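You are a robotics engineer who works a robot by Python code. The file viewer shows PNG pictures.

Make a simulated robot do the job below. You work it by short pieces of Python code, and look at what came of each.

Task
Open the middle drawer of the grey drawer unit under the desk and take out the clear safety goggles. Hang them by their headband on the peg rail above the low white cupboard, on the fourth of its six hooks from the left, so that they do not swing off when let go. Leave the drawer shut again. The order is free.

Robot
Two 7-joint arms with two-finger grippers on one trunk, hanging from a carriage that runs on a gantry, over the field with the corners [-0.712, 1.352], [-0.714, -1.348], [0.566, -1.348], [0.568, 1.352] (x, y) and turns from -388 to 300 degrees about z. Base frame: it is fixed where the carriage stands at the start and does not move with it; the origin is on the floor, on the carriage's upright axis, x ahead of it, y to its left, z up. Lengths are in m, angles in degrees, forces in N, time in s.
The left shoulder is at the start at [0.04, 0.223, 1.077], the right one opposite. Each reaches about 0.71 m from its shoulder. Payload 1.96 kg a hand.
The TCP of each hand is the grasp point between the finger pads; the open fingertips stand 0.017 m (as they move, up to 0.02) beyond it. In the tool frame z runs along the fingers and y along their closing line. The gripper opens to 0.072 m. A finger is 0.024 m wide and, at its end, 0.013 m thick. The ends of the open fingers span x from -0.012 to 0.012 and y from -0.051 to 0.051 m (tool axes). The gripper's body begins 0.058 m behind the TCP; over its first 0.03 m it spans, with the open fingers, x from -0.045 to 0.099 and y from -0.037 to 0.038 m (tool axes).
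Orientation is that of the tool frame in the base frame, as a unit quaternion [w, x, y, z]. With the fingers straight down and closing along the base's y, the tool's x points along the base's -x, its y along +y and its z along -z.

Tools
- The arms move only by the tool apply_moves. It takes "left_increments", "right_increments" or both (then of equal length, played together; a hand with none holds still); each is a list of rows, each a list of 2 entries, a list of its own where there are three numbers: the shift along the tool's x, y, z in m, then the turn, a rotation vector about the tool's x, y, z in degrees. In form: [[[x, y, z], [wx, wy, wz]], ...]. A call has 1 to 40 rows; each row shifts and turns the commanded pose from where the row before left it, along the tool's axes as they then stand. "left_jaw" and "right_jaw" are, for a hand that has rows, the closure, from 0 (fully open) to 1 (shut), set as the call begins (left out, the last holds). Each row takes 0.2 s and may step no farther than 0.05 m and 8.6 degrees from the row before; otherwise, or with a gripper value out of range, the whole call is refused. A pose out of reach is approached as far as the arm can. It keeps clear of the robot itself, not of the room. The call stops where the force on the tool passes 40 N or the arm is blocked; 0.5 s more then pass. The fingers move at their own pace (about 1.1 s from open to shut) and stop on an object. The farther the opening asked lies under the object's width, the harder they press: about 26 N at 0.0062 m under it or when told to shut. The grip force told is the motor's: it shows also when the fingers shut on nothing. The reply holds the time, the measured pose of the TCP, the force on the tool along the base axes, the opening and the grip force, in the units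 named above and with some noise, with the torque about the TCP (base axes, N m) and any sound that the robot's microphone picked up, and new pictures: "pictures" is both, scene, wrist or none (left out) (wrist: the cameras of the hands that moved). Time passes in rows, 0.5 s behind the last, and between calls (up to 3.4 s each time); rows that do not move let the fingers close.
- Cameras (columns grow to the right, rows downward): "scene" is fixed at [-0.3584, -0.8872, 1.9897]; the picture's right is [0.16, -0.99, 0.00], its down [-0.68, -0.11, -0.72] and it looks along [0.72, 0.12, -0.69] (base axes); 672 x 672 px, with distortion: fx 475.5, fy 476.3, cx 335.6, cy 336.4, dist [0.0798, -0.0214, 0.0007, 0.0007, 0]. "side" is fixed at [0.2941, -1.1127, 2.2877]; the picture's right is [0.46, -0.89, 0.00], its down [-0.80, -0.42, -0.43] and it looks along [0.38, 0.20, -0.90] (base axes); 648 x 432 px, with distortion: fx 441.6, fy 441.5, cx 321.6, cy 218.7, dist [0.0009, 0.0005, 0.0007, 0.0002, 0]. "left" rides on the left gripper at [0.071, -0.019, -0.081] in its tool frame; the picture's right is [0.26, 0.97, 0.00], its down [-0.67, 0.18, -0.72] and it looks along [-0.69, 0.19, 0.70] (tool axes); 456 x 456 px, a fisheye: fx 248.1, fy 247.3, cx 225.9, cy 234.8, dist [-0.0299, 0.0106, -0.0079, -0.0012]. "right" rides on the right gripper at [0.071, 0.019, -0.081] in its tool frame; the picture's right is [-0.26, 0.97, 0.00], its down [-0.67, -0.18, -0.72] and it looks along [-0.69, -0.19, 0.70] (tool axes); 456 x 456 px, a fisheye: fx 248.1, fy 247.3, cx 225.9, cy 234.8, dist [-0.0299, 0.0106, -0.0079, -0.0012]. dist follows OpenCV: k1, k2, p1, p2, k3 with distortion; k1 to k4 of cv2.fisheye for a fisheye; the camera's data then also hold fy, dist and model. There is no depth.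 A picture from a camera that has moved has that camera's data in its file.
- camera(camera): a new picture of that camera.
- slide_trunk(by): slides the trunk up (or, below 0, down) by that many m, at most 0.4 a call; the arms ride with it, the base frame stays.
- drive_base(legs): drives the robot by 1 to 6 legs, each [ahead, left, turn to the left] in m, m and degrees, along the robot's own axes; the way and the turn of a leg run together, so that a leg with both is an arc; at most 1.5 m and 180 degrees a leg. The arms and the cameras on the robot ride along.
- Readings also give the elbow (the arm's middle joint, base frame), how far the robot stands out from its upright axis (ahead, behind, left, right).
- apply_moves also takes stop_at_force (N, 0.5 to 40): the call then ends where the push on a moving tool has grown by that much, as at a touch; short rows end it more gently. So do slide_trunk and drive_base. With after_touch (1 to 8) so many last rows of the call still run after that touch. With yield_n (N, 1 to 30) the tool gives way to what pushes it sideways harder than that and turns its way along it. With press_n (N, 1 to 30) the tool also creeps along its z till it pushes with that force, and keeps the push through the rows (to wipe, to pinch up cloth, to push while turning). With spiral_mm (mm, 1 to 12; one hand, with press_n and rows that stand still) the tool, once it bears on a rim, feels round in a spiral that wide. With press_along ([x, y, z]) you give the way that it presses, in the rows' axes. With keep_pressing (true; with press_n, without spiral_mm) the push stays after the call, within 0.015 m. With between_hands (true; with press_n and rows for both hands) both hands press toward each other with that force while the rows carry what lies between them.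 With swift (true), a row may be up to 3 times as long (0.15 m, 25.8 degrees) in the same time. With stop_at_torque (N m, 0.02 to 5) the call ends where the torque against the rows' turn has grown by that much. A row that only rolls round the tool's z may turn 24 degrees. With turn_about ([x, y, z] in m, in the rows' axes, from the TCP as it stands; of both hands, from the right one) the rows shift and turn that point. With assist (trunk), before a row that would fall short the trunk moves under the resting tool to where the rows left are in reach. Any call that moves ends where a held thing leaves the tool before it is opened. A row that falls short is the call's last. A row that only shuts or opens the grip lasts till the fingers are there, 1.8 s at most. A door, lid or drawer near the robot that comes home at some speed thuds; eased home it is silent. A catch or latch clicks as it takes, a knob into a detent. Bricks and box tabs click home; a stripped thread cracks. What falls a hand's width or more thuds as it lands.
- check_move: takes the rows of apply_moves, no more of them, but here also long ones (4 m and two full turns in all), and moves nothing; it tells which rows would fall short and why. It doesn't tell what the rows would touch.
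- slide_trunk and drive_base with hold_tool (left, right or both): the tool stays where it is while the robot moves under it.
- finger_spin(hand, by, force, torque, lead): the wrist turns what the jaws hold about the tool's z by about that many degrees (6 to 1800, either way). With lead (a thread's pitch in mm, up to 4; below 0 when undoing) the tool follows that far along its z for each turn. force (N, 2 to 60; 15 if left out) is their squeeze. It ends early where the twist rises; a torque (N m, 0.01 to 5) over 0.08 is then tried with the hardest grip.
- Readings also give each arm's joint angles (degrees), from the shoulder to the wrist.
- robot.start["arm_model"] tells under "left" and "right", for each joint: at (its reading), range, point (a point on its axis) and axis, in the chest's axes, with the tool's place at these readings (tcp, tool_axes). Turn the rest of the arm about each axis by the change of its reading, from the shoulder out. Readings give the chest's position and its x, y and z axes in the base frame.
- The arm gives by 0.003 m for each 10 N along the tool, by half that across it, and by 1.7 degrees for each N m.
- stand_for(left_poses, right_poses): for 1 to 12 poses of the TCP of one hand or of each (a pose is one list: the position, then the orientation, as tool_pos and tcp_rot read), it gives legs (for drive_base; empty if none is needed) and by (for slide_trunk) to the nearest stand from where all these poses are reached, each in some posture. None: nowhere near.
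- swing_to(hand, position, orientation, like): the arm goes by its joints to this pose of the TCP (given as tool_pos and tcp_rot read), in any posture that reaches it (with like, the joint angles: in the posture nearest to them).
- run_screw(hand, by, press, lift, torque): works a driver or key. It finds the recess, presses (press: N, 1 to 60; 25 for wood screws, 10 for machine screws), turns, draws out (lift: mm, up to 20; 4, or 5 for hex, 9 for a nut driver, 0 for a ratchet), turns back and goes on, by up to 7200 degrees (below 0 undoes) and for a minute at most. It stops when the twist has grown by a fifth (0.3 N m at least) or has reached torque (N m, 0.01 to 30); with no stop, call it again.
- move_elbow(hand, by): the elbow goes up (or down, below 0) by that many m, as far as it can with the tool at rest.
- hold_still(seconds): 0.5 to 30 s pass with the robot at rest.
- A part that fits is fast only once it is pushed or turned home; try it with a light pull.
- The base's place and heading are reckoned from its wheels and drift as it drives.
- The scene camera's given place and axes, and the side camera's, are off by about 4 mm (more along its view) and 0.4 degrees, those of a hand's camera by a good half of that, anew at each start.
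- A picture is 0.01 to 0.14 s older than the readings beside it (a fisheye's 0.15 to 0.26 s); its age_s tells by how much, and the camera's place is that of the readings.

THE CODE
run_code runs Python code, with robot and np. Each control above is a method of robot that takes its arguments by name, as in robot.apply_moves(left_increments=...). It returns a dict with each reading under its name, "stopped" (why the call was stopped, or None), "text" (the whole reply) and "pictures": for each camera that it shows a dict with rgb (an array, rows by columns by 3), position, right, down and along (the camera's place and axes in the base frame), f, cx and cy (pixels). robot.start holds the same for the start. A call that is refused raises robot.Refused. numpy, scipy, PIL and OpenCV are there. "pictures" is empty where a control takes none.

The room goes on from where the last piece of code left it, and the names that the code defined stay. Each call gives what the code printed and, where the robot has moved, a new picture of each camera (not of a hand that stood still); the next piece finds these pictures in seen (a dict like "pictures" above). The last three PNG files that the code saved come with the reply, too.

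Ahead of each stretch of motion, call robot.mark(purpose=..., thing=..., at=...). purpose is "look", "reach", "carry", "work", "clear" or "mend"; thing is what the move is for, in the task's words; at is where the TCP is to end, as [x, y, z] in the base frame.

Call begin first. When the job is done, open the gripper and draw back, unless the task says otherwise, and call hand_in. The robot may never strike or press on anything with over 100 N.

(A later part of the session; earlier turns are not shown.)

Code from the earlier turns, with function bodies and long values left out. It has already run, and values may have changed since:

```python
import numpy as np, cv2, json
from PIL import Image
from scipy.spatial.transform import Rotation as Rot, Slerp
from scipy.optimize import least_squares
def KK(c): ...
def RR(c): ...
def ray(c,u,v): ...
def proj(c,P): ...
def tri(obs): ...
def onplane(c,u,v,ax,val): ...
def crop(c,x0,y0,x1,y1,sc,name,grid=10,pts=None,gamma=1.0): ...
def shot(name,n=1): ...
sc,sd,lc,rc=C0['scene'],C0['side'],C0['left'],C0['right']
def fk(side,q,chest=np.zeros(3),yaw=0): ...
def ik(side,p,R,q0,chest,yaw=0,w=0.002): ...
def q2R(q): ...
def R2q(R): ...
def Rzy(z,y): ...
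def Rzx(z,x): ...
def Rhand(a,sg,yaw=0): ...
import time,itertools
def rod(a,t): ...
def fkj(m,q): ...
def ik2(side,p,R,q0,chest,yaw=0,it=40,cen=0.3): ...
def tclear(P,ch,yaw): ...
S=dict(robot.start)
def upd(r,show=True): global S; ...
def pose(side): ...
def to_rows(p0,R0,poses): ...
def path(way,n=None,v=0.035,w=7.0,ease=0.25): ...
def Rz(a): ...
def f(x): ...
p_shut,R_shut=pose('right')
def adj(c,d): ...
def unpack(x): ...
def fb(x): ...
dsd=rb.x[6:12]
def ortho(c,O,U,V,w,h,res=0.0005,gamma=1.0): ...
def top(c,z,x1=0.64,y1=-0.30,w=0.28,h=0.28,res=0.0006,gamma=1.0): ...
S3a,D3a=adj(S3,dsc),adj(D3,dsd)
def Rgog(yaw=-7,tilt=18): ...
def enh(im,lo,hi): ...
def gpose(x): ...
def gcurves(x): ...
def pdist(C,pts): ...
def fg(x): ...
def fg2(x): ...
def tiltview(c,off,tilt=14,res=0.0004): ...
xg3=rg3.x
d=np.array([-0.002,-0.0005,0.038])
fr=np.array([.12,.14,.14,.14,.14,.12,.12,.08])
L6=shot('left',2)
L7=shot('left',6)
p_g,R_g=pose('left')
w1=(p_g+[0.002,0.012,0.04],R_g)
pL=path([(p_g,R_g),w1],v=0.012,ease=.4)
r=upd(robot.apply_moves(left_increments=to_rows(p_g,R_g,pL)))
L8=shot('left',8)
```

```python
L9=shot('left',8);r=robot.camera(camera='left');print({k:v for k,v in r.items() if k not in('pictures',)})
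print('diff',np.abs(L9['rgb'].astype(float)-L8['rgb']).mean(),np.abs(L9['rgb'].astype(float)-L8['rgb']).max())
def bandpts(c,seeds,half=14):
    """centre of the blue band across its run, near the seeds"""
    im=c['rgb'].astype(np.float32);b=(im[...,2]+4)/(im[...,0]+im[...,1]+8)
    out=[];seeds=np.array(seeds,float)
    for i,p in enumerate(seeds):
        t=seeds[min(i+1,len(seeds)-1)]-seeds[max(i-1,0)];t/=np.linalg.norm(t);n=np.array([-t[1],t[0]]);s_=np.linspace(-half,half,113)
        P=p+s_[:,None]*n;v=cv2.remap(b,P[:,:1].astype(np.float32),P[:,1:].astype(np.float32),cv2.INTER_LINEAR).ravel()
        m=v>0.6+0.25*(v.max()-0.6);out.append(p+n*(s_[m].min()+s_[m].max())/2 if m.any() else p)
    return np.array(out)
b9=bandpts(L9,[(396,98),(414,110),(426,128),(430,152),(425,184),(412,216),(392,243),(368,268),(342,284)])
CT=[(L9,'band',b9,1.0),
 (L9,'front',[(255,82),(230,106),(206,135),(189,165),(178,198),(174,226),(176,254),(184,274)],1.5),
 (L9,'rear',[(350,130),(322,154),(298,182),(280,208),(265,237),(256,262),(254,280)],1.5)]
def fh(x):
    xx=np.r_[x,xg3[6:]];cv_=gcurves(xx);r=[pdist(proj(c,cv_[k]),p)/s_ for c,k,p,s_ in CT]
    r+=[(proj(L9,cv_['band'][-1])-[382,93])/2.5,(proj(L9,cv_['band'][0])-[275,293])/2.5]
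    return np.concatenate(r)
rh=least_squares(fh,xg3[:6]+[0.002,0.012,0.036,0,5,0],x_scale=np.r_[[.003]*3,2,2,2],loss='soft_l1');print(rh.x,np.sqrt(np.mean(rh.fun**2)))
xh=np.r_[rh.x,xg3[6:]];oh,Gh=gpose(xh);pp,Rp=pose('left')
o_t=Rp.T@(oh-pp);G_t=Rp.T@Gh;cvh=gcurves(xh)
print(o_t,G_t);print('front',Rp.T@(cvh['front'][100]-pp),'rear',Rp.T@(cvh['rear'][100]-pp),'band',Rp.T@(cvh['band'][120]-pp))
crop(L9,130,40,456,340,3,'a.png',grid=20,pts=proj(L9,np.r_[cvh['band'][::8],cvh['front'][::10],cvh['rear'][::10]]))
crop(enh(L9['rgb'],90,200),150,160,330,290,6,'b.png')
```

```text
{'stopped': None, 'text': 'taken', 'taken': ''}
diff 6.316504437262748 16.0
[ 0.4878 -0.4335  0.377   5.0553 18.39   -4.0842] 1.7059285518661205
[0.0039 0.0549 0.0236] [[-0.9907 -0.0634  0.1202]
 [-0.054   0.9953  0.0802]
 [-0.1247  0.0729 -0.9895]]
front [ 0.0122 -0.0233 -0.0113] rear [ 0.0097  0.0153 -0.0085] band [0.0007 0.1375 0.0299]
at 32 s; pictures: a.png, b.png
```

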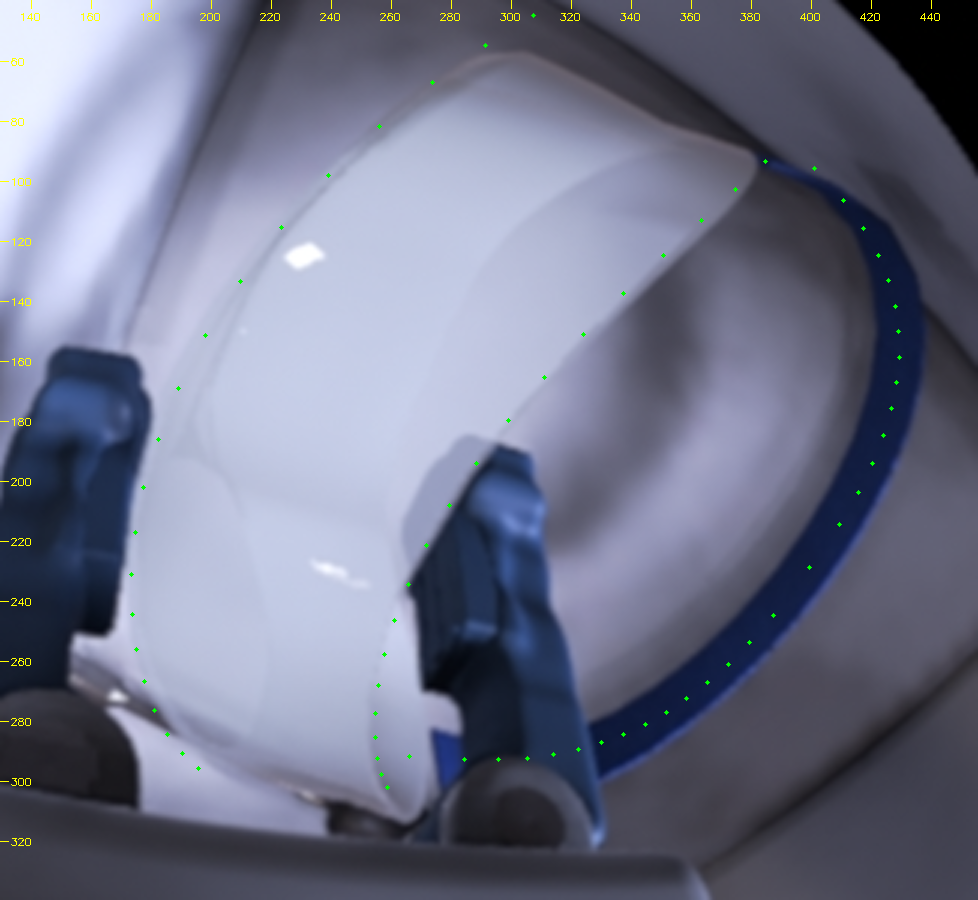

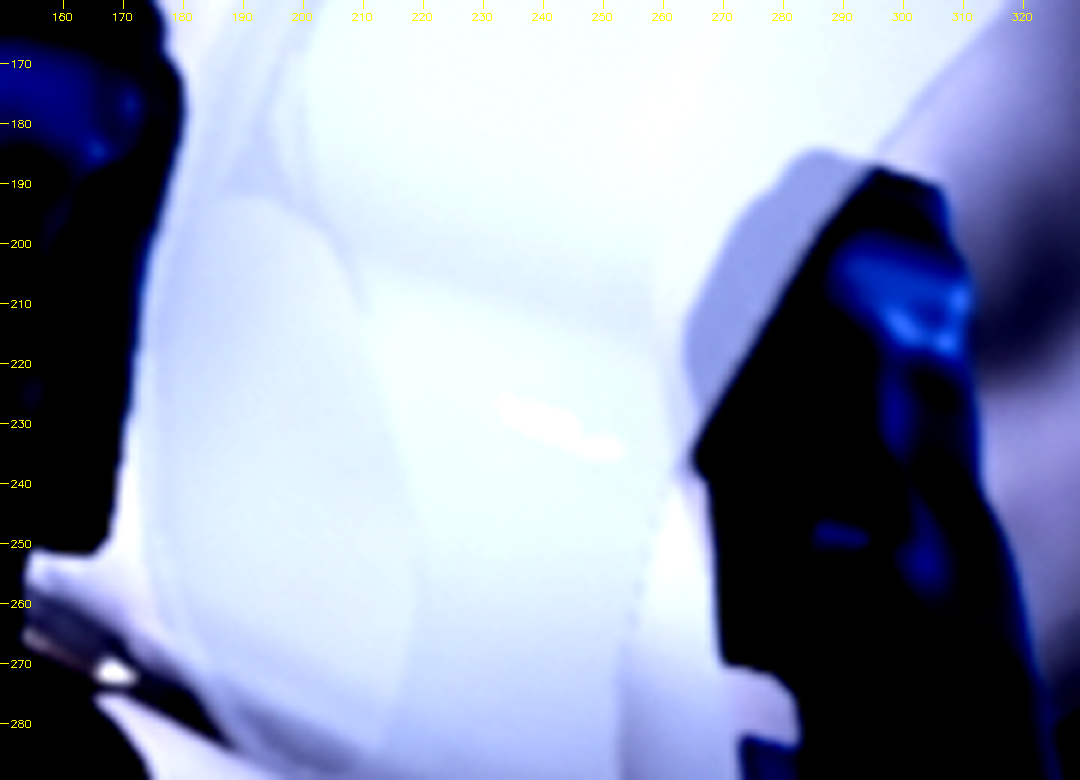

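```python
def gogpts():
    """outline of the goggles in their own frame"""
    x=np.r_[0,0,0,0,0,0,xg3[6:]];c=gcurves(x);out=[c['band'][::8]+[0,0,.008],c['band'][::8]-[0,0,.008]]
    for k in('front','rear'):
        out.append(c[k][::12]);b=c[k][::12].copy();b[:,2]=-0.036;out.append(b)
    out.append([[s_*.08,y_,z_] for s_ in(1,-1) for y_ in(0,-.045) for z_ in(-.025,.015)])
    return np.vstack(out)
GP=gogpts()
HP=np.array([[x,y,z] for x in(-.045,.045) for y in(-.04,.04) for z in(-.058,-.12)]+[[x,y,z] for x in(.07,.105) for y in(-.04,0) for z in(-.062,-.115)]+[[x,y,.02] for x in(-.012,.012) for y in(-.045,.045)])
def boxd(P,lo,hi): return np.linalg.norm(np.maximum(np.maximum(np.array(lo)-P,P-np.array(hi)),0),axis=1).min()
BOX={'panel':([.364,-.587,.27],[.386,-.17,.46]),'infront':([.386,-.555,.3],[.397,-.2,.43]),'rwall':([.386,-.555,.3],[.8,-.542,.43]),'tophandle':([.598,-.465,.505],[.645,-.293,.522]),'unit':([.642,-.59,0],[1.2,-.17,.6]),'desk':([.566,-.7,.64],[1.28,.9,.745]),'ruler':([.53,-.1,.74],[.6,-.05,.75])}
Gh_=np.c_[[0,-1,0],[0,0,1],[-1,0,0]].astype(float)
Rhang=Gh_@G_t.T;print(Rhang)
band_t=Rp.T@(cvh['band'][120]-pp)
phang=np.array([1.238,-1.243,1.358])-Rhang@band_t;print('hang TCP',phang)
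for x0,y0,yaw,h in [(0.55,-1.33,-9,1.33),(0.55,-1.33,-18,1.33),(0.55,-1.33,-18,1.42),(0.52,-1.33,-18,1.33),(0.55,-1.30,-25,1.33),(0.52,-1.30,-25,1.33),(0.52,-1.30,-25,1.42)]:
    q=S['left_joint angles'];o=[]
    for p_ in (phang+[-.17,.008,.03],phang):
        q,e,mar,P=ik2('left',p_,Rhang,q,np.array([x0,y0,h]),yaw,cen=.15);o.append((q.round(0).tolist(),round(e,3),mar.min().round(0)))
    print(x0,y0,yaw,h,o,P[3])
print(robot.stand_for(left_poses=[phang.tolist()+R2q(Rhang),(phang+[-.15,0,.03]).tolist()+R2q(Rhang)])['text'])
```

```text
[[-0.1202 -0.0802  0.9895]
 [ 0.9907  0.054   0.1247]
 [-0.0634  0.9953  0.0729]]
hang TCP [ 1.2195 -1.2548  1.219 ]
0.55 -1.33 -9 1.33 [([125.0, -23.0, 20.0, 114.0, 84.0, 38.0, 1.0], np.float64(0.065), np.float64(0.0)), ([106.0, -3.0, 26.0, 64.0, 42.0, 55.0, -79.0], np.float64(0.0), np.float64(20.0))] [ 0.873  -1.1843  1.3768]
0.55 -1.33 -18 1.33 [([123.0, -23.0, 12.0, 125.0, 84.0, 31.0, 16.0], np.float64(0.083), np.float64(0.0)), ([111.0, 0.0, 17.0, 76.0, 55.0, 55.0, -57.0], np.float64(0.0), np.float64(23.0))] [ 0.8956 -1.2155  1.3968]
0.55 -1.33 -18 1.42 [([97.0, -23.0, -1.0, 113.0, 84.0, 24.0, 27.0], np.float64(0.154), np.float64(0.0)), ([92.0, -6.0, 8.0, 59.0, 56.0, 52.0, -49.0], np.float64(0.0), np.float64(17.0))] [ 0.8941 -1.2404  1.4013]
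0.52 -1.33 -18 1.33 [([123.0, -23.0, 9.0, 118.0, 84.0, 37.0, 5.0], np.float64(0.032), np.float64(0.0)), ([108.0, -0.0, 13.0, 66.0, 46.0, 50.0, -64.0], np.float64(0.0), np.float64(23.0))] [ 0.8684 -1.2174  1.3827]
0.55 -1.3 -25 1.33 [([123.0, -23.0, 11.0, 129.0, 84.0, 24.0, 18.0], np.float64(0.083), np.float64(0.0)), ([111.0, -1.0, 11.0, 80.0, 65.0, 50.0, -43.0], np.float64(0.0), np.float64(19.0))] [ 0.9054 -1.2307  1.3983]
0.52 -1.3 -25 1.33 [([123.0, -23.0, 7.0, 121.0, 84.0, 31.0, 9.0], np.float64(0.039), np.float64(0.0)), ([109.0, 1.0, 9.0, 71.0, 55.0, 48.0, -53.0], np.float64(0.0), np.float64(24.0))] [ 0.8812 -1.2248  1.3878]
0.52 -1.3 -25 1.42 [([99.0, -23.0, -4.0, 108.0, 84.0, 27.0, 18.0], np.float64(0.086), np.float64(0.0)), ([89.0, -5.0, -1.0, 53.0, 56.0, 43.0, -44.0], np.float64(0.0), np.float64(18.0))] [ 0.8751 -1.2454  1.3859]
legs: [[0.6073, -0.6821, 0.0], [0.0, 0.0, -30.0]]
by: 0.4
at 32 s; pictures: scene, side
```

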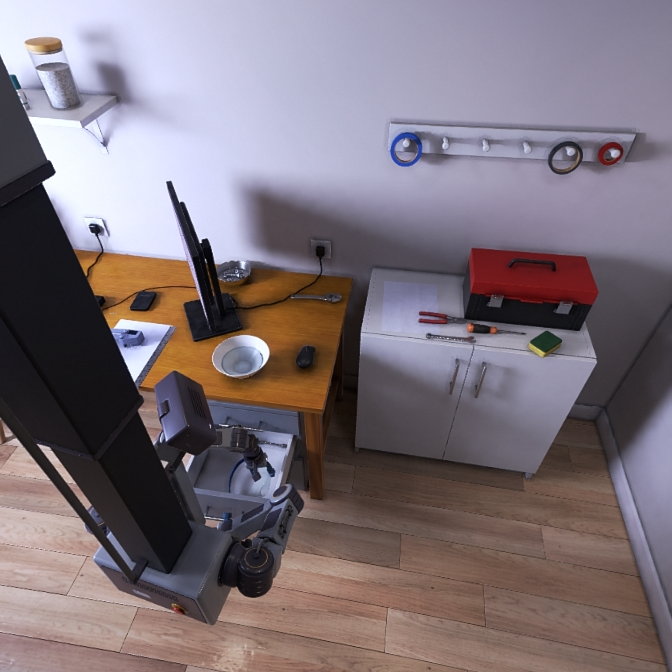

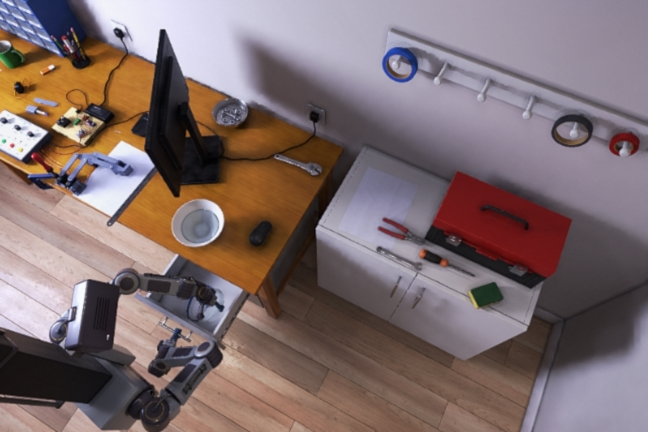

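```python
res=[];t0=time.time()
for x0,y0,yaw,h in itertools.product([0.45,0.5,0.55],[-1.33,-1.25,-1.17],[-9,-20,-30,-40],[1.096,1.2]):
    q=[130,5,20,70,10,20,-80];ms=[];qs=[]
    for p_ in (phang+[0.02,0,0.02],phang+[-.07,.008,.03],phang+[-.15,.008,.03]):
        q,e,mar,P=ik2('left',p_,Rhang,q,np.array([x0,y0,h]),yaw,cen=.15,it=25);ms.append(min(mar.min(),90-abs(q[5]))-1000*e);qs.append(q.round(0).tolist())
    res.append((min(ms),x0,y0,yaw,h,qs[0],qs[-1],P[3].round(2).tolist()))
res.sort(reverse=True)
for r in res[:16]: print(r)
print()
for r in [r for r in res if r[4]<1.1][:8]: print(r)
```

```text
(np.float64(20.67244207635127), 0.45, -1.33, -20, 1.2, [108.0, 4.0, 11.0, 29.0, 27.0, 19.0, -92.0], [142.0, 13.0, 28.0, 102.0, 63.0, 50.0, -66.0], [0.75, -1.15, 1.39])
(np.float64(17.262236864225134), 0.45, -1.33, -30, 1.2, [124.0, 17.0, 5.0, 58.0, 29.0, 32.0, -87.0], [151.0, 15.0, 13.0, 113.0, 67.0, 49.0, -54.0], [0.75, -1.18, 1.41])
(np.float64(15.45048522906015), 0.45, -1.17, -40, 1.096, [111.0, 1.0, -34.0, 20.0, 31.0, -16.0, -62.0], [155.0, -5.0, 10.0, 91.0, 63.0, 17.0, -62.0], [0.71, -1.13, 1.32])
(np.float64(15.352148871610929), 0.45, -1.25, -40, 1.2, [126.0, 18.0, 4.0, 61.0, 39.0, 33.0, -81.0], [149.0, -0.0, 3.0, 114.0, 69.0, 35.0, -37.0], [0.74, -1.21, 1.41])
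(np.float64(14.523480096261238), 0.5, -1.33, -30, 1.2, [135.0, 17.0, 6.0, 79.0, 37.0, 41.0, -81.0], [155.0, -2.0, 7.0, 127.0, 69.0, 42.0, -31.0], [0.76, -1.24, 1.42])
(np.float64(13.690105551649946), 0.5, -1.25, -20, 1.096, [115.0, -9.0, 8.0, 20.0, 38.0, 3.0, -92.0], [154.0, 0.0, 38.0, 93.0, 70.0, 29.0, -70.0], [0.74, -1.12, 1.32])
(np.float64(13.318066416900287), 0.45, -1.25, -30, 1.2, [112.0, 6.0, 10.0, 36.0, 37.0, 23.0, -88.0], [143.0, 1.0, 18.0, 101.0, 71.0, 37.0, -49.0], [0.75, -1.17, 1.39])
(np.float64(13.178104451301316), 0.5, -1.33, -9, 1.2, [110.0, -7.0, 21.0, 33.0, 30.0, 23.0, -96.0], [139.0, 5.0, 42.0, 101.0, 71.0, 50.0, -64.0], [0.76, -1.14, 1.38])
(np.float64(12.961150401677418), 0.45, -1.25, -30, 1.096, [111.0, 0.0, -22.0, 17.0, 29.0, -10.0, -71.0], [157.0, 2.0, 17.0, 95.0, 59.0, 26.0, -69.0], [0.71, -1.14, 1.33])
(np.float64(12.708537413000652), 0.5, -1.33, -20, 1.2, [125.0, 7.0, 15.0, 62.0, 34.0, 35.0, -86.0], [149.0, 1.0, 22.0, 115.0, 71.0, 43.0, -44.0], [0.76, -1.19, 1.41])
(np.float64(12.645371501586567), 0.55, -1.33, -9, 1.096, [133.0, -4.0, 26.0, 55.0, 37.0, 22.0, -94.0], [157.0, 9.0, 49.0, 106.0, 71.0, 35.0, -72.0], [0.74, -1.11, 1.33])
(np.float64(12.547867619740739), 0.45, -1.33, -40, 1.2, [136.0, 27.0, -6.0, 74.0, 29.0, 39.0, -85.0], [157.0, 9.0, -7.0, 124.0, 62.0, 48.0, -42.0], [0.75, -1.23, 1.43])
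(np.float64(11.982960657461259), 0.5, -1.25, -40, 1.2, [135.0, 17.0, 6.0, 79.0, 50.0, 40.0, -72.0], [153.0, -10.0, 5.0, 126.0, 72.0, 29.0, -24.0], [0.75, -1.23, 1.42])
(np.float64(11.859458770209395), 0.45, -1.17, -40, 1.2, [110.0, 8.0, 9.0, 33.0, 44.0, 21.0, -85.0], [141.0, -6.0, 11.0, 98.0, 72.0, 26.0, -43.0], [0.74, -1.17, 1.38])
(np.float64(11.178457526649067), 0.5, -1.17, -30, 1.096, [112.0, -12.0, -24.0, 20.0, 38.0, -15.0, -68.0], [153.0, -9.0, 29.0, 87.0, 72.0, 18.0, -64.0], [0.74, -1.11, 1.31])
(np.float64(10.397129507949929), 0.5, -1.25, -30, 1.2, [125.0, 8.0, 15.0, 64.0, 46.0, 35.0, -79.0], [149.0, -10.0, 17.0, 114.0, 74.0, 30.0, -34.0], [0.75, -1.2, 1.41])

(np.float64(15.45048522906015), 0.45, -1.17, -40, 1.096, [111.0, 1.0, -34.0, 20.0, 31.0, -16.0, -62.0], [155.0, -5.0, 10.0, 91.0, 63.0, 17.0, -62.0], [0.71, -1.13, 1.32])
(np.float64(13.690105551649946), 0.5, -1.25, -20, 1.096, [115.0, -9.0, 8.0, 20.0, 38.0, 3.0, -92.0], [154.0, 0.0, 38.0, 93.0, 70.0, 29.0, -70.0], [0.74, -1.12, 1.32])
(np.float64(12.961150401677418), 0.45, -1.25, -30, 1.096, [111.0, 0.0, -22.0, 17.0, 29.0, -10.0, -71.0], [157.0, 2.0, 17.0, 95.0, 59.0, 26.0, -69.0], [0.71, -1.14, 1.33])
(np.float64(12.645371501586567), 0.55, -1.33, -9, 1.096, [133.0, -4.0, 26.0, 55.0, 37.0, 22.0, -94.0], [157.0, 9.0, 49.0, 106.0, 71.0, 35.0, -72.0], [0.74, -1.11, 1.33])
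(np.float64(11.178457526649067), 0.5, -1.17, -30, 1.096, [112.0, -12.0, -24.0, 20.0, 38.0, -15.0, -68.0], [153.0, -9.0, 29.0, 87.0, 72.0, 18.0, -64.0], [0.74, -1.11, 1.31])
(np.float64(9.868318148784706), 0.5, -1.33, -20, 1.096, [132.0, 5.0, 13.0, 53.0, 33.0, 19.0, -92.0], [160.0, 17.0, 35.0, 107.0, 67.0, 37.0, -76.0], [0.74, -1.12, 1.33])
(np.float64(9.678209279489865), 0.5, -1.17, -40, 1.096, [132.0, 5.0, 8.0, 52.0, 50.0, 17.0, -85.0], [160.0, -5.0, 19.0, 101.0, 72.0, 17.0, -57.0], [0.74, -1.12, 1.33])
(np.float64(8.498306707613569), 0.5, -1.33, -9, 1.096, [108.0, -14.0, -41.0, 12.0, 14.0, -18.0, -48.0], [154.0, 5.0, 39.0, 95.0, 57.0, 34.0, -79.0], [0.71, -1.13, 1.32])
at 32 s; pictures: none, as the robot has not moved
```

```python
p0,R0=pose('left')
Rrel=Rz(11)@Rhang
sl=Slerp([0,1],Rot.from_matrix([R0,Rrel]))
way=[(p0,R0),(np.array([0.497,-0.452,0.505]),sl(0.04).as_matrix()),(np.array([0.472,-0.395,0.578]),sl(0.17).as_matrix()),(np.array([0.44,-0.30,0.63]),sl(0.38).as_matrix())]
pL=path(way,v=0.028,w=5,ease=.25);print(len(pL))
q=S['left_joint angles'];chn=np.array(S['chest position'])
for p_,R_ in pL:
    G=(GP@G_t.T+o_t)@R_.T+p_;Hh=HP@R_.T+p_
    q,e,mar,P=ik2('left',p_,R_,q,chn,-9.1,it=10,cen=.05)
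    dd={k:min(boxd(G,*b),boxd(Hh,*b),boxd(P[3:],*b)-.04) for k,b in BOX.items()};k=min(dd,key=dd.get)
    print(p_,k,round(dd[k],3),'low',G[:,2].min().round(3),'xmax',G[:,0].max().round(3),'desk',round(dd['desk'],3),q.round(0),round(e,4))
pr0,Rr0=pose('right')
pend=np.array([p_shut[0]+0.0025,pr0[1],pr0[2]])
n=19;u=(np.arange(n)+.5)/n;sp=np.minimum(1,np.minimum(u/.22,((1-u)/.5)**1.3));sp=np.cumsum(sp)/sp.sum()
pR=[(pr0,Rr0)]*8+[(pr0+(pend-pr0)*k,Rr0) for k in sp];print(np.diff(np.r_[0,sp])*0.28)
pL2=pL+[pL[-1]]*(len(pR)-len(pL))
print(robot.check_move(left_increments=to_rows(p0,R0,pL2),right_increments=to_rows(pr0,Rr0,pR))['text'])
```

```text
17
[ 0.5003 -0.4794  0.416 ] infront 0.009 low 0.345 xmax 0.573 desk 0.043 [101.  -4.  56.  68.  45. -25.   8.] 0.0
[ 0.5002 -0.4779  0.4254] infront 0.009 low 0.355 xmax 0.574 desk 0.037 [102.  -3.  56.  69.  46. -26.   8.] 0.0
[ 0.5    -0.4746  0.4409] infront 0.01 low 0.37 xmax 0.574 desk 0.029 [105.  -3.  57.  71.  47. -26.   8.] 0.0
[ 0.4993 -0.4687  0.4623] infront 0.01 low 0.391 xmax 0.573 desk 0.025 [108.  -2.  58.  74.  49. -27.   9.] 0.0
[ 0.4981 -0.4595  0.4876] infront 0.012 low 0.416 xmax 0.573 desk 0.027 [112.   0.  58.  77.  51. -29.   9.] 0.0
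[ 0.4962 -0.4486  0.512 ] infront 0.021 low 0.439 xmax 0.572 desk 0.024 [117.   1.  59.  80.  53. -31.   9.] 0.0
[ 0.4907 -0.4347  0.5344] panel 0.026 low 0.46 xmax 0.569 desk 0.035 [122.   2.  59.  84.  56. -32.   8.] 0.0
[ 0.4829 -0.4188  0.5546] panel 0.034 low 0.48 xmax 0.564 desk 0.048 [127.   3.  59.  89.  58. -32.   7.] 0.0
[ 0.4745 -0.4011  0.5728] tophandle 0.046 low 0.498 xmax 0.558 desk 0.054 [132.   4.  59.  94.  60. -33.   7.] 0.0
[ 0.4679 -0.3842  0.5865] desk 0.043 low 0.512 xmax 0.554 desk 0.043 [137.   4.  58.  99.  62. -33.   6.] 0.0
[ 0.4617 -0.3674  0.599 ] desk 0.032 low 0.522 xmax 0.55 desk 0.032 [141.   5.  58. 103.  63. -33.   5.] 0.0
[ 0.4557 -0.3504  0.6102] desk 0.027 low 0.532 xmax 0.546 desk 0.027 [145.   5.  57. 107.  65. -32.   3.] 0.0
[ 0.45   -0.3332  0.6195] desk 0.025 low 0.541 xmax 0.542 desk 0.025 [148.   6.  57. 112.  66. -32.   2.] 0.0
[ 0.4455 -0.3188  0.6254] desk 0.028 low 0.547 xmax 0.539 desk 0.028 [151.   6.  56. 116.  67. -31.   1.] 0.0
[ 0.4424 -0.3084  0.6284] desk 0.03 low 0.55 xmax 0.536 desk 0.03 [153.   7.  56. 119.  67. -30.   1.] 0.0
[ 0.4406 -0.3021  0.6297] desk 0.031 low 0.552 xmax 0.535 desk 0.031 [154.   7.  56. 120.  67. -29.   1.] 0.0
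[ 0.44 -0.3   0.63] desk 0.032 low 0.552 xmax 0.534 desk 0.032 [155.   7.  56. 121.  67. -29.   1.] 0.0
[0.0029 0.0087 0.0145 0.0203 0.0242 0.0242 0.0242 0.0242 0.0242 0.0242
 0.021  0.0178 0.0148 0.0119 0.0092 0.0066 0.0043 0.0022 0.0005]
every row is in reach
at 32 s; pictures: scene, side
```

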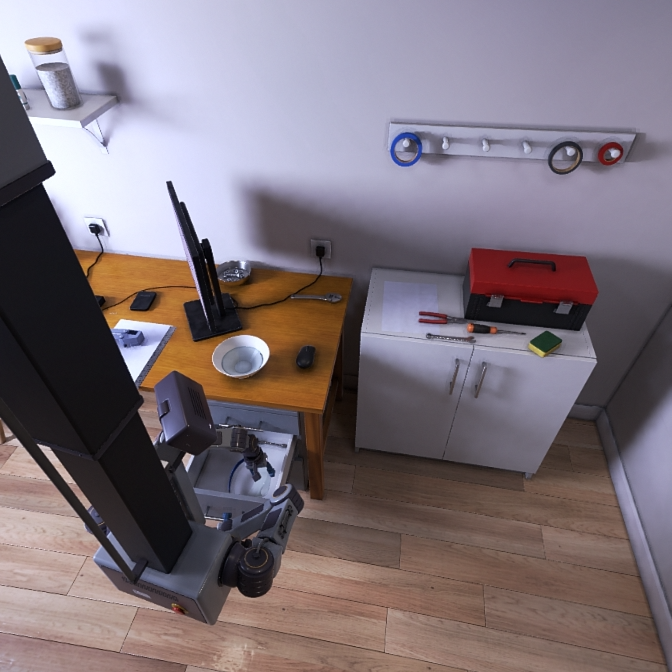

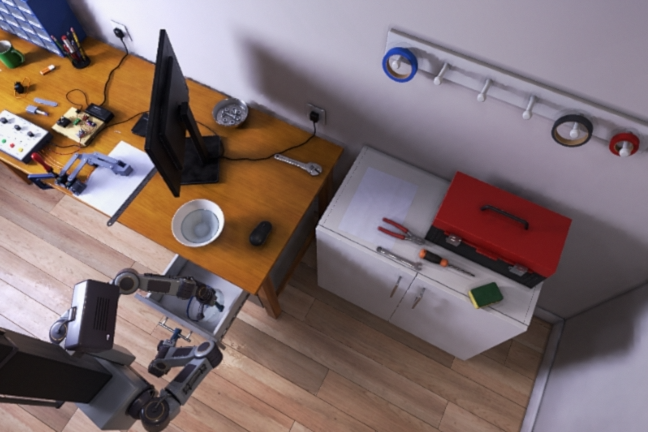

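```python
way=[(p0,R0),(np.array([0.499,-0.452,0.505]),sl(0.06).as_matrix()),(np.array([0.470,-0.395,0.578]),sl(0.19).as_matrix()),(np.array([0.432,-0.31,0.62]),sl(0.38).as_matrix())]
pL=path(way,v=0.03,w=5.5,ease=.25)
robot.mark(purpose='carry',thing='clear safety goggles',at=way[-1][0].tolist())
r=upd(robot.apply_moves(left_increments=to_rows(p0,R0,pL)),False)
print(r['stopped'],r['left_tool_pos'],r['left_gripper_width'],r['left_contact_force'])
if not r['stopped'] and r['left_gripper_width']>0.042:
    pr0,Rr0=pose('right')
    pend=np.array([p_shut[0]+0.0025,pr0[1],pr0[2]])
    robot.mark(purpose='work',thing='middle drawer',at=pend.tolist())
    r=upd(robot.apply_moves(right_increments=to_rows(pr0,Rr0,[(pr0+(pend-pr0)*k,Rr0) for k in sp]),yield_n=10))
    R3=shot('right',3);La=shot('left',4)
    Image.fromarray(np.hstack([R3['rgb'],La['rgb']])).resize((1368,684),Image.BICUBIC).save('a.png')
    crop(shot('scene',4),170,380,340,510,6,'b.png',gamma=.7)
```

```text
None [0.433, -0.3097, 0.6232] 0.0462 [-0.4, 0.5, -0.7]
clock: 39.2
left_tool_pos: [0.4334, -0.3092, 0.6237]
left_tcp_rot: [0.184, 0.122, 0.959, 0.178]
left_contact_force: [-0.1, 0.5, -1.5]
left_wrist_torque: [0.02, 0.03, -0.01]
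left_gripper_width: 0.0462
left_finger_force: 24.7
left_joint angles: [151.2, 5.4, 58.9, 119.9, 70.2, -28.5, 2.9]
left_elbow: [0.2833, -0.1915, 0.9184]
right_tool_pos: [0.6078, -0.3953, 0.3684]
right_tcp_rot: [-0.411, 0.66, -0.575, 0.254]
right_contact_force: [7.0, 2.3, -10.2]
right_wrist_torque: [-0.14, 0.12, -0.03]
right_gripper_width: 0.0053
right_finger_force: 25.5
right_joint angles: [88.8, -18.1, 27.1, 60.8, 8.6, 29.2, -104.3]
right_elbow: [0.3313, -0.5574, 0.6663]
right joints allow a turn about the tool's z of: [280.0, -80.0]
trunk travel left (down, up): [-0.02, 0.82]
robot x, y, heading: [0.0717, -0.3844, -9.1]
stands out: [0.559, 0.094, 0.296, 0.286]
chest position: [0.0722, -0.3832, 0.6963]
chest axes: [[0.9876, -0.1572, 0.0005], [0.1572, 0.9876, 0.0006], [-0.0006, -0.0005, 1.0]]
at 39 s; pictures: scene, right, left, side, a.png, b.png
```

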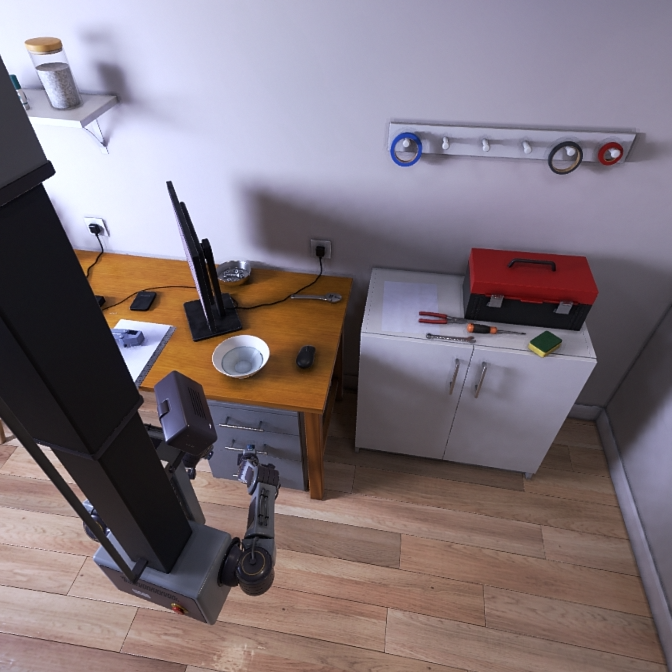

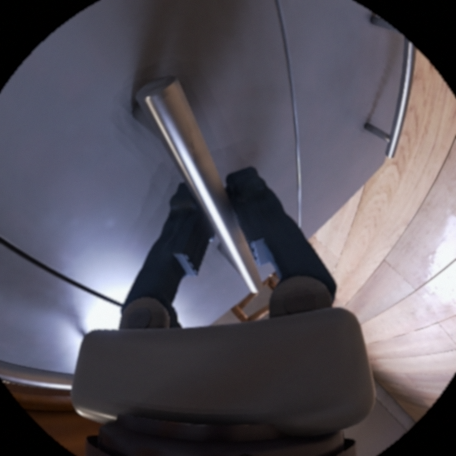

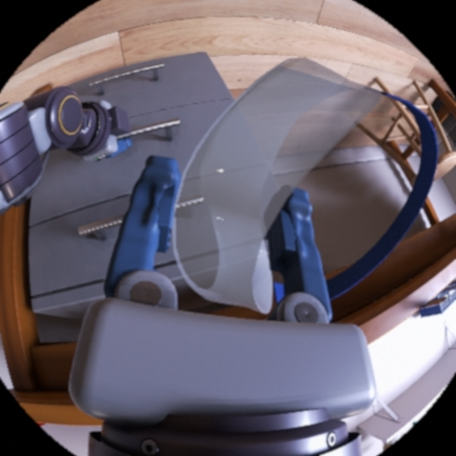

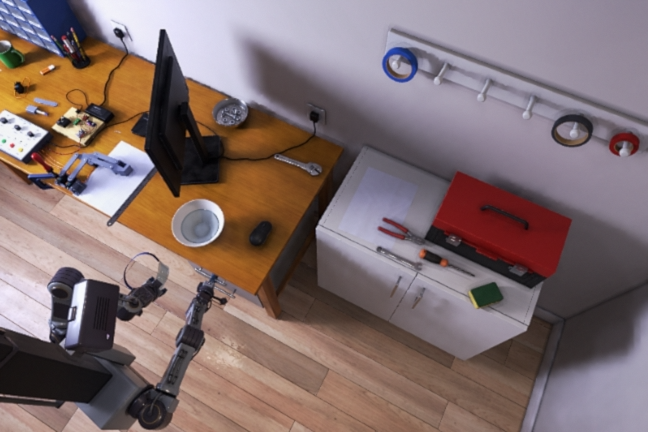

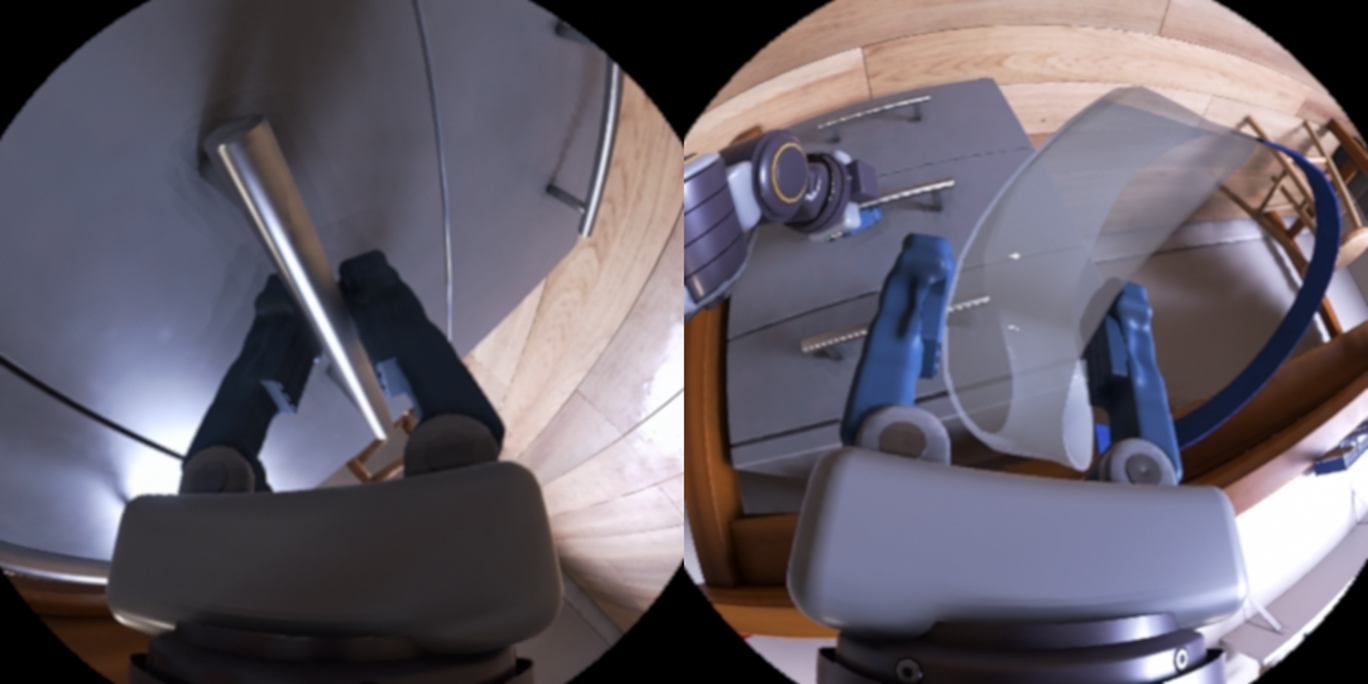

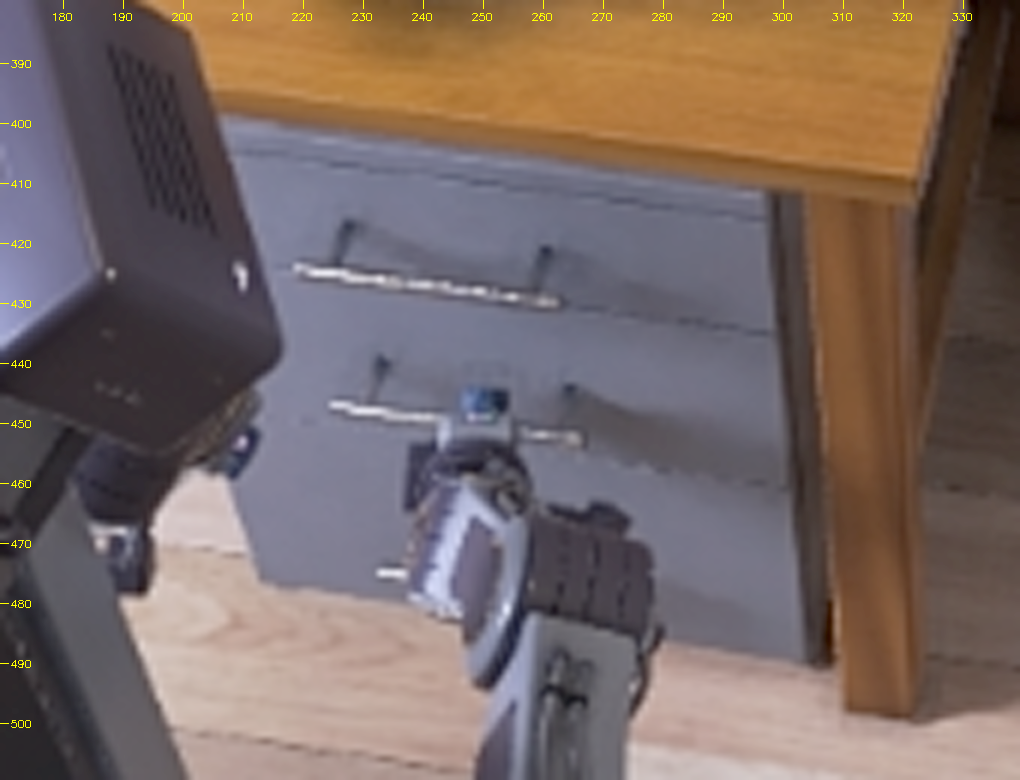

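```python
pr0,Rr0=pose('right')
rest=np.array([0.44,-0.51,0.50])
pR=[(pr0,Rr0)]+path([(pr0,Rr0),(pr0-0.06*Rr0[:,2],Rr0),(rest,Rr0)],v=0.035,ease=.35)
rows=to_rows(pr0,Rr0,pR);print(robot.check_move(right_increments=rows)['text'])
robot.mark(purpose='clear',thing='handle of the middle drawer',at=rest.tolist())
r=upd(robot.apply_moves(right_increments=rows,right_jaw=0.6))
S4=shot('scene',8);D4=shot('side',8);Lb=shot('left',4);R4=shot('right',4)
def shift(a,b,x0,y0,x1,y1):
    A=cv2.cvtColor(a['rgb'],cv2.COLOR_RGB2GRAY).astype(np.float32);B=cv2.cvtColor(b['rgb'],cv2.COLOR_RGB2GRAY).astype(np.float32)
    m=4;k=10;t=cv2.resize(A[y0:y1,x0:x1],None,fx=k,fy=k,interpolation=cv2.INTER_CUBIC);s_=cv2.resize(B[y0-m:y1+m,x0-m:x1+m],None,fx=k,fy=k,interpolation=cv2.INTER_CUBIC)
    _,c,_,l=cv2.minMaxLoc(cv2.matchTemplate(s_,t,cv2.TM_CCOEFF_NORMED));return (l[0]/k-m,l[1]/k-m,round(c,2))
print('mid handle',shift(sc,S4,222,436,245,452),shift(sc,S4,255,440,270,456),'top',shift(sc,S4,217,413,240,430),'side',shift(sd,D4,203,278,238,300))
print('px per cm',proj(S3a,[0.593,-.38,.37])-proj(S3a,[0.603,-.38,.37]))
crop(S4,170,380,340,510,6,'a.png',gamma=.7);crop(D4,100,235,200,330,10,'b.png',gamma=.8)
```

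```text
every row is in reach
clock: 43.4
left_tool_pos: [0.4328, -0.3106, 0.6226]
left_tcp_rot: [0.184, 0.126, 0.959, 0.176]
left_contact_force: [-0.2, 0.1, -0.7]
left_wrist_torque: [-0.02, 0.02, -0.02]
left_gripper_width: 0.0462
left_finger_force: 25.1
left_joint angles: [151.3, 5.5, 58.8, 120.2, 69.8, -28.2, 2.7]
left_elbow: [0.2803, -0.1941, 0.9201]
right_tool_pos: [0.4363, -0.5133, 0.4993]
right_tcp_rot: [-0.418, 0.658, -0.574, 0.253]
right_contact_force: [-0.7, 0.1, 0.1]
right_wrist_torque: [-0.01, -0.02, 0.0]
right_gripper_width: 0.0288
right_finger_force: 0.0
right_joint angles: [126.8, 13.5, 28.3, 136.3, 2.8, 57.6, -112.9]
right_elbow: [0.2835, -0.6924, 0.8322]
right joints allow a turn about the tool's z of: [320.0, -80.0]
trunk travel left (down, up): [-0.02, 0.82]
robot x, y, heading: [0.0716, -0.3844, -9.1]
stands out: [0.417, 0.094, 0.296, 0.336]
chest position: [0.0704, -0.3836, 0.6952]
chest axes: [[0.9876, -0.1572, -0.0001], [0.1572, 0.9876, 0.0], [0.0001, 0.0, 1.0]]
heard: click
mid handle (-0.3999999999999999, 0.0, 0.98) (-0.3999999999999999, 0.0, 0.96) top (0.0, 0.0, 1.0) side (0.0, 0.0, 0.98)
px per cm [-0.762   2.2298]
at 43 s; pictures: scene, right, side, a.png, b.png
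```

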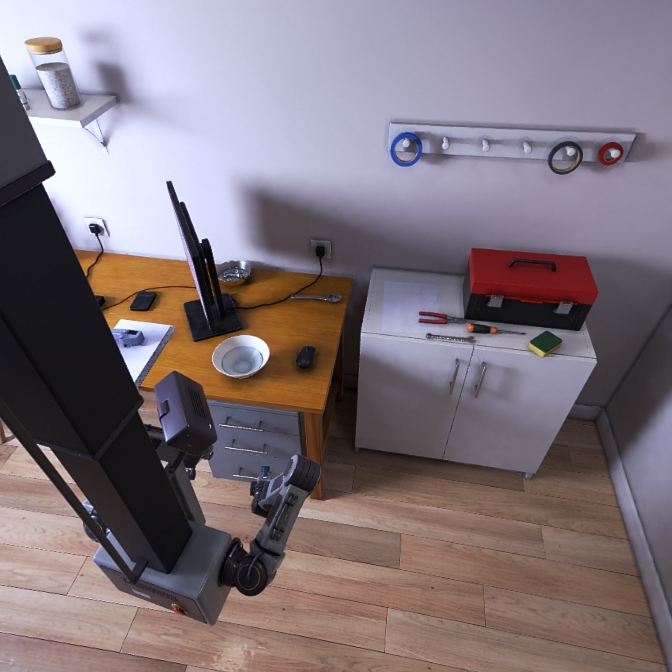

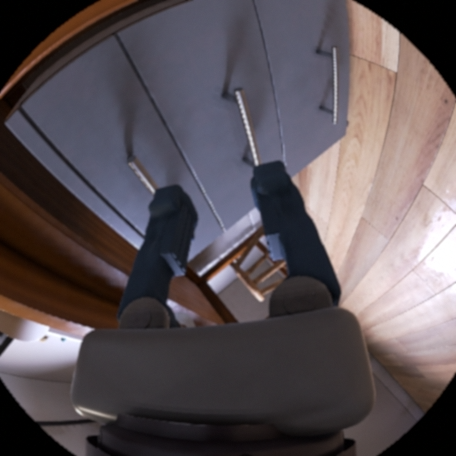

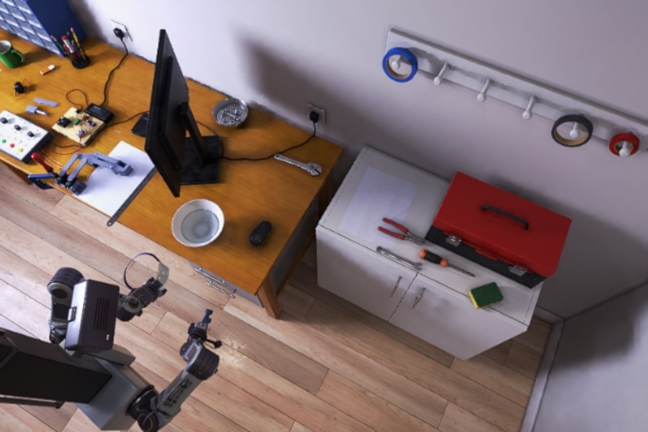

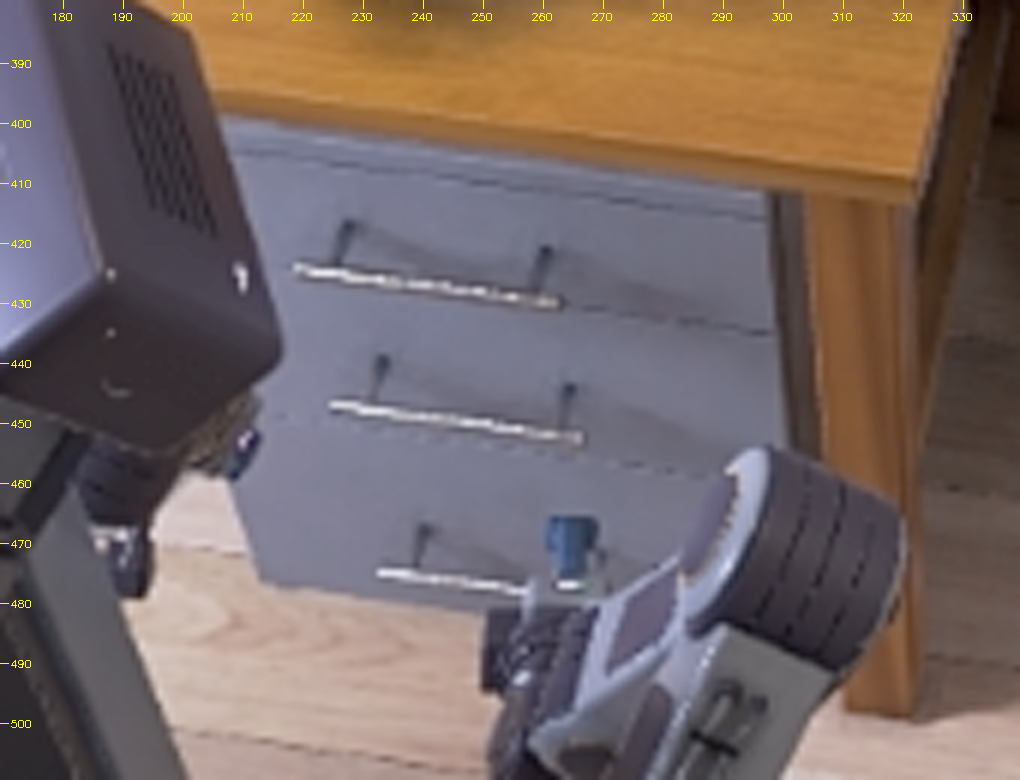

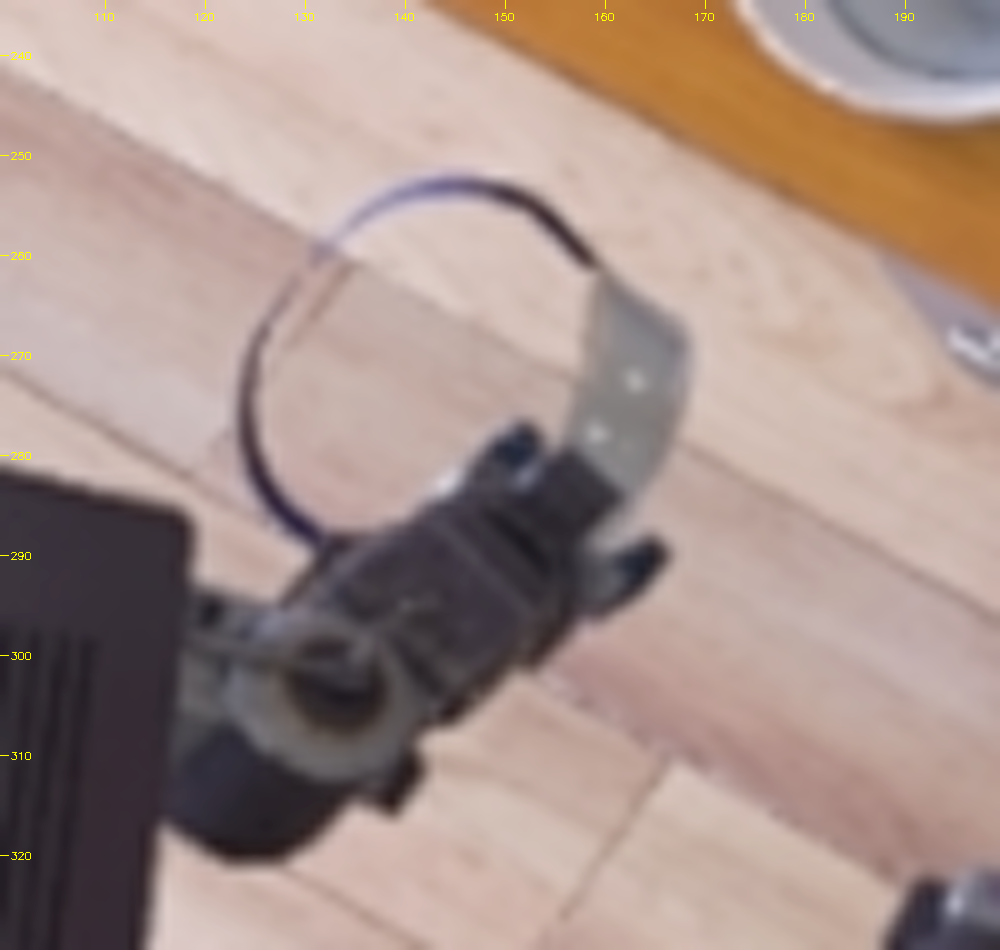

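```python
A=sc['rgb'].astype(float);B=S4['rgb'].astype(float);k=A[405:432,270:295].mean()/B[405:432,270:295].mean()
im=np.vstack([A[410:462,215:305],B[410:462,215:305]*k,128+3*(A-B*k)[410:462,215:305]]).clip(0,255).astype(np.uint8)
crop(im,0,0,90,156,7,'a.png',grid=0,gamma=.7)
pp,Rp=pose('left');D4a=adj(D4,dsd)
def held(pp,Rp,o_t,G_t):
    c=gcurves(np.r_[0,0,0,0,0,0,xg3[6:]]);return {k:(v@G_t.T+o_t)@Rp.T+pp for k,v in c.items()}
hv=held(pp,Rp,o_t,G_t)
crop(D4a,100,235,200,330,10,'b.png',gamma=.8,pts=proj(D4a,np.r_[hv['band'][::8],hv['front'][::10],hv['rear'][::10],[pp+Rp@[0,s_*.033,.019] for s_ in(1,-1)]]))
crop(Lb,130,40,456,340,3,'c.png',grid=20,pts=proj(Lb,np.r_[hv['band'][::8],hv['front'][::10],hv['rear'][::10]]))
print('bowl rim',onplane(D4a,196,246.5,2,0.80))
```

```text
bowl rim [ 0.6082 -0.4342  0.8   ]
at 43 s; pictures: a.png, b.png, c.png
```

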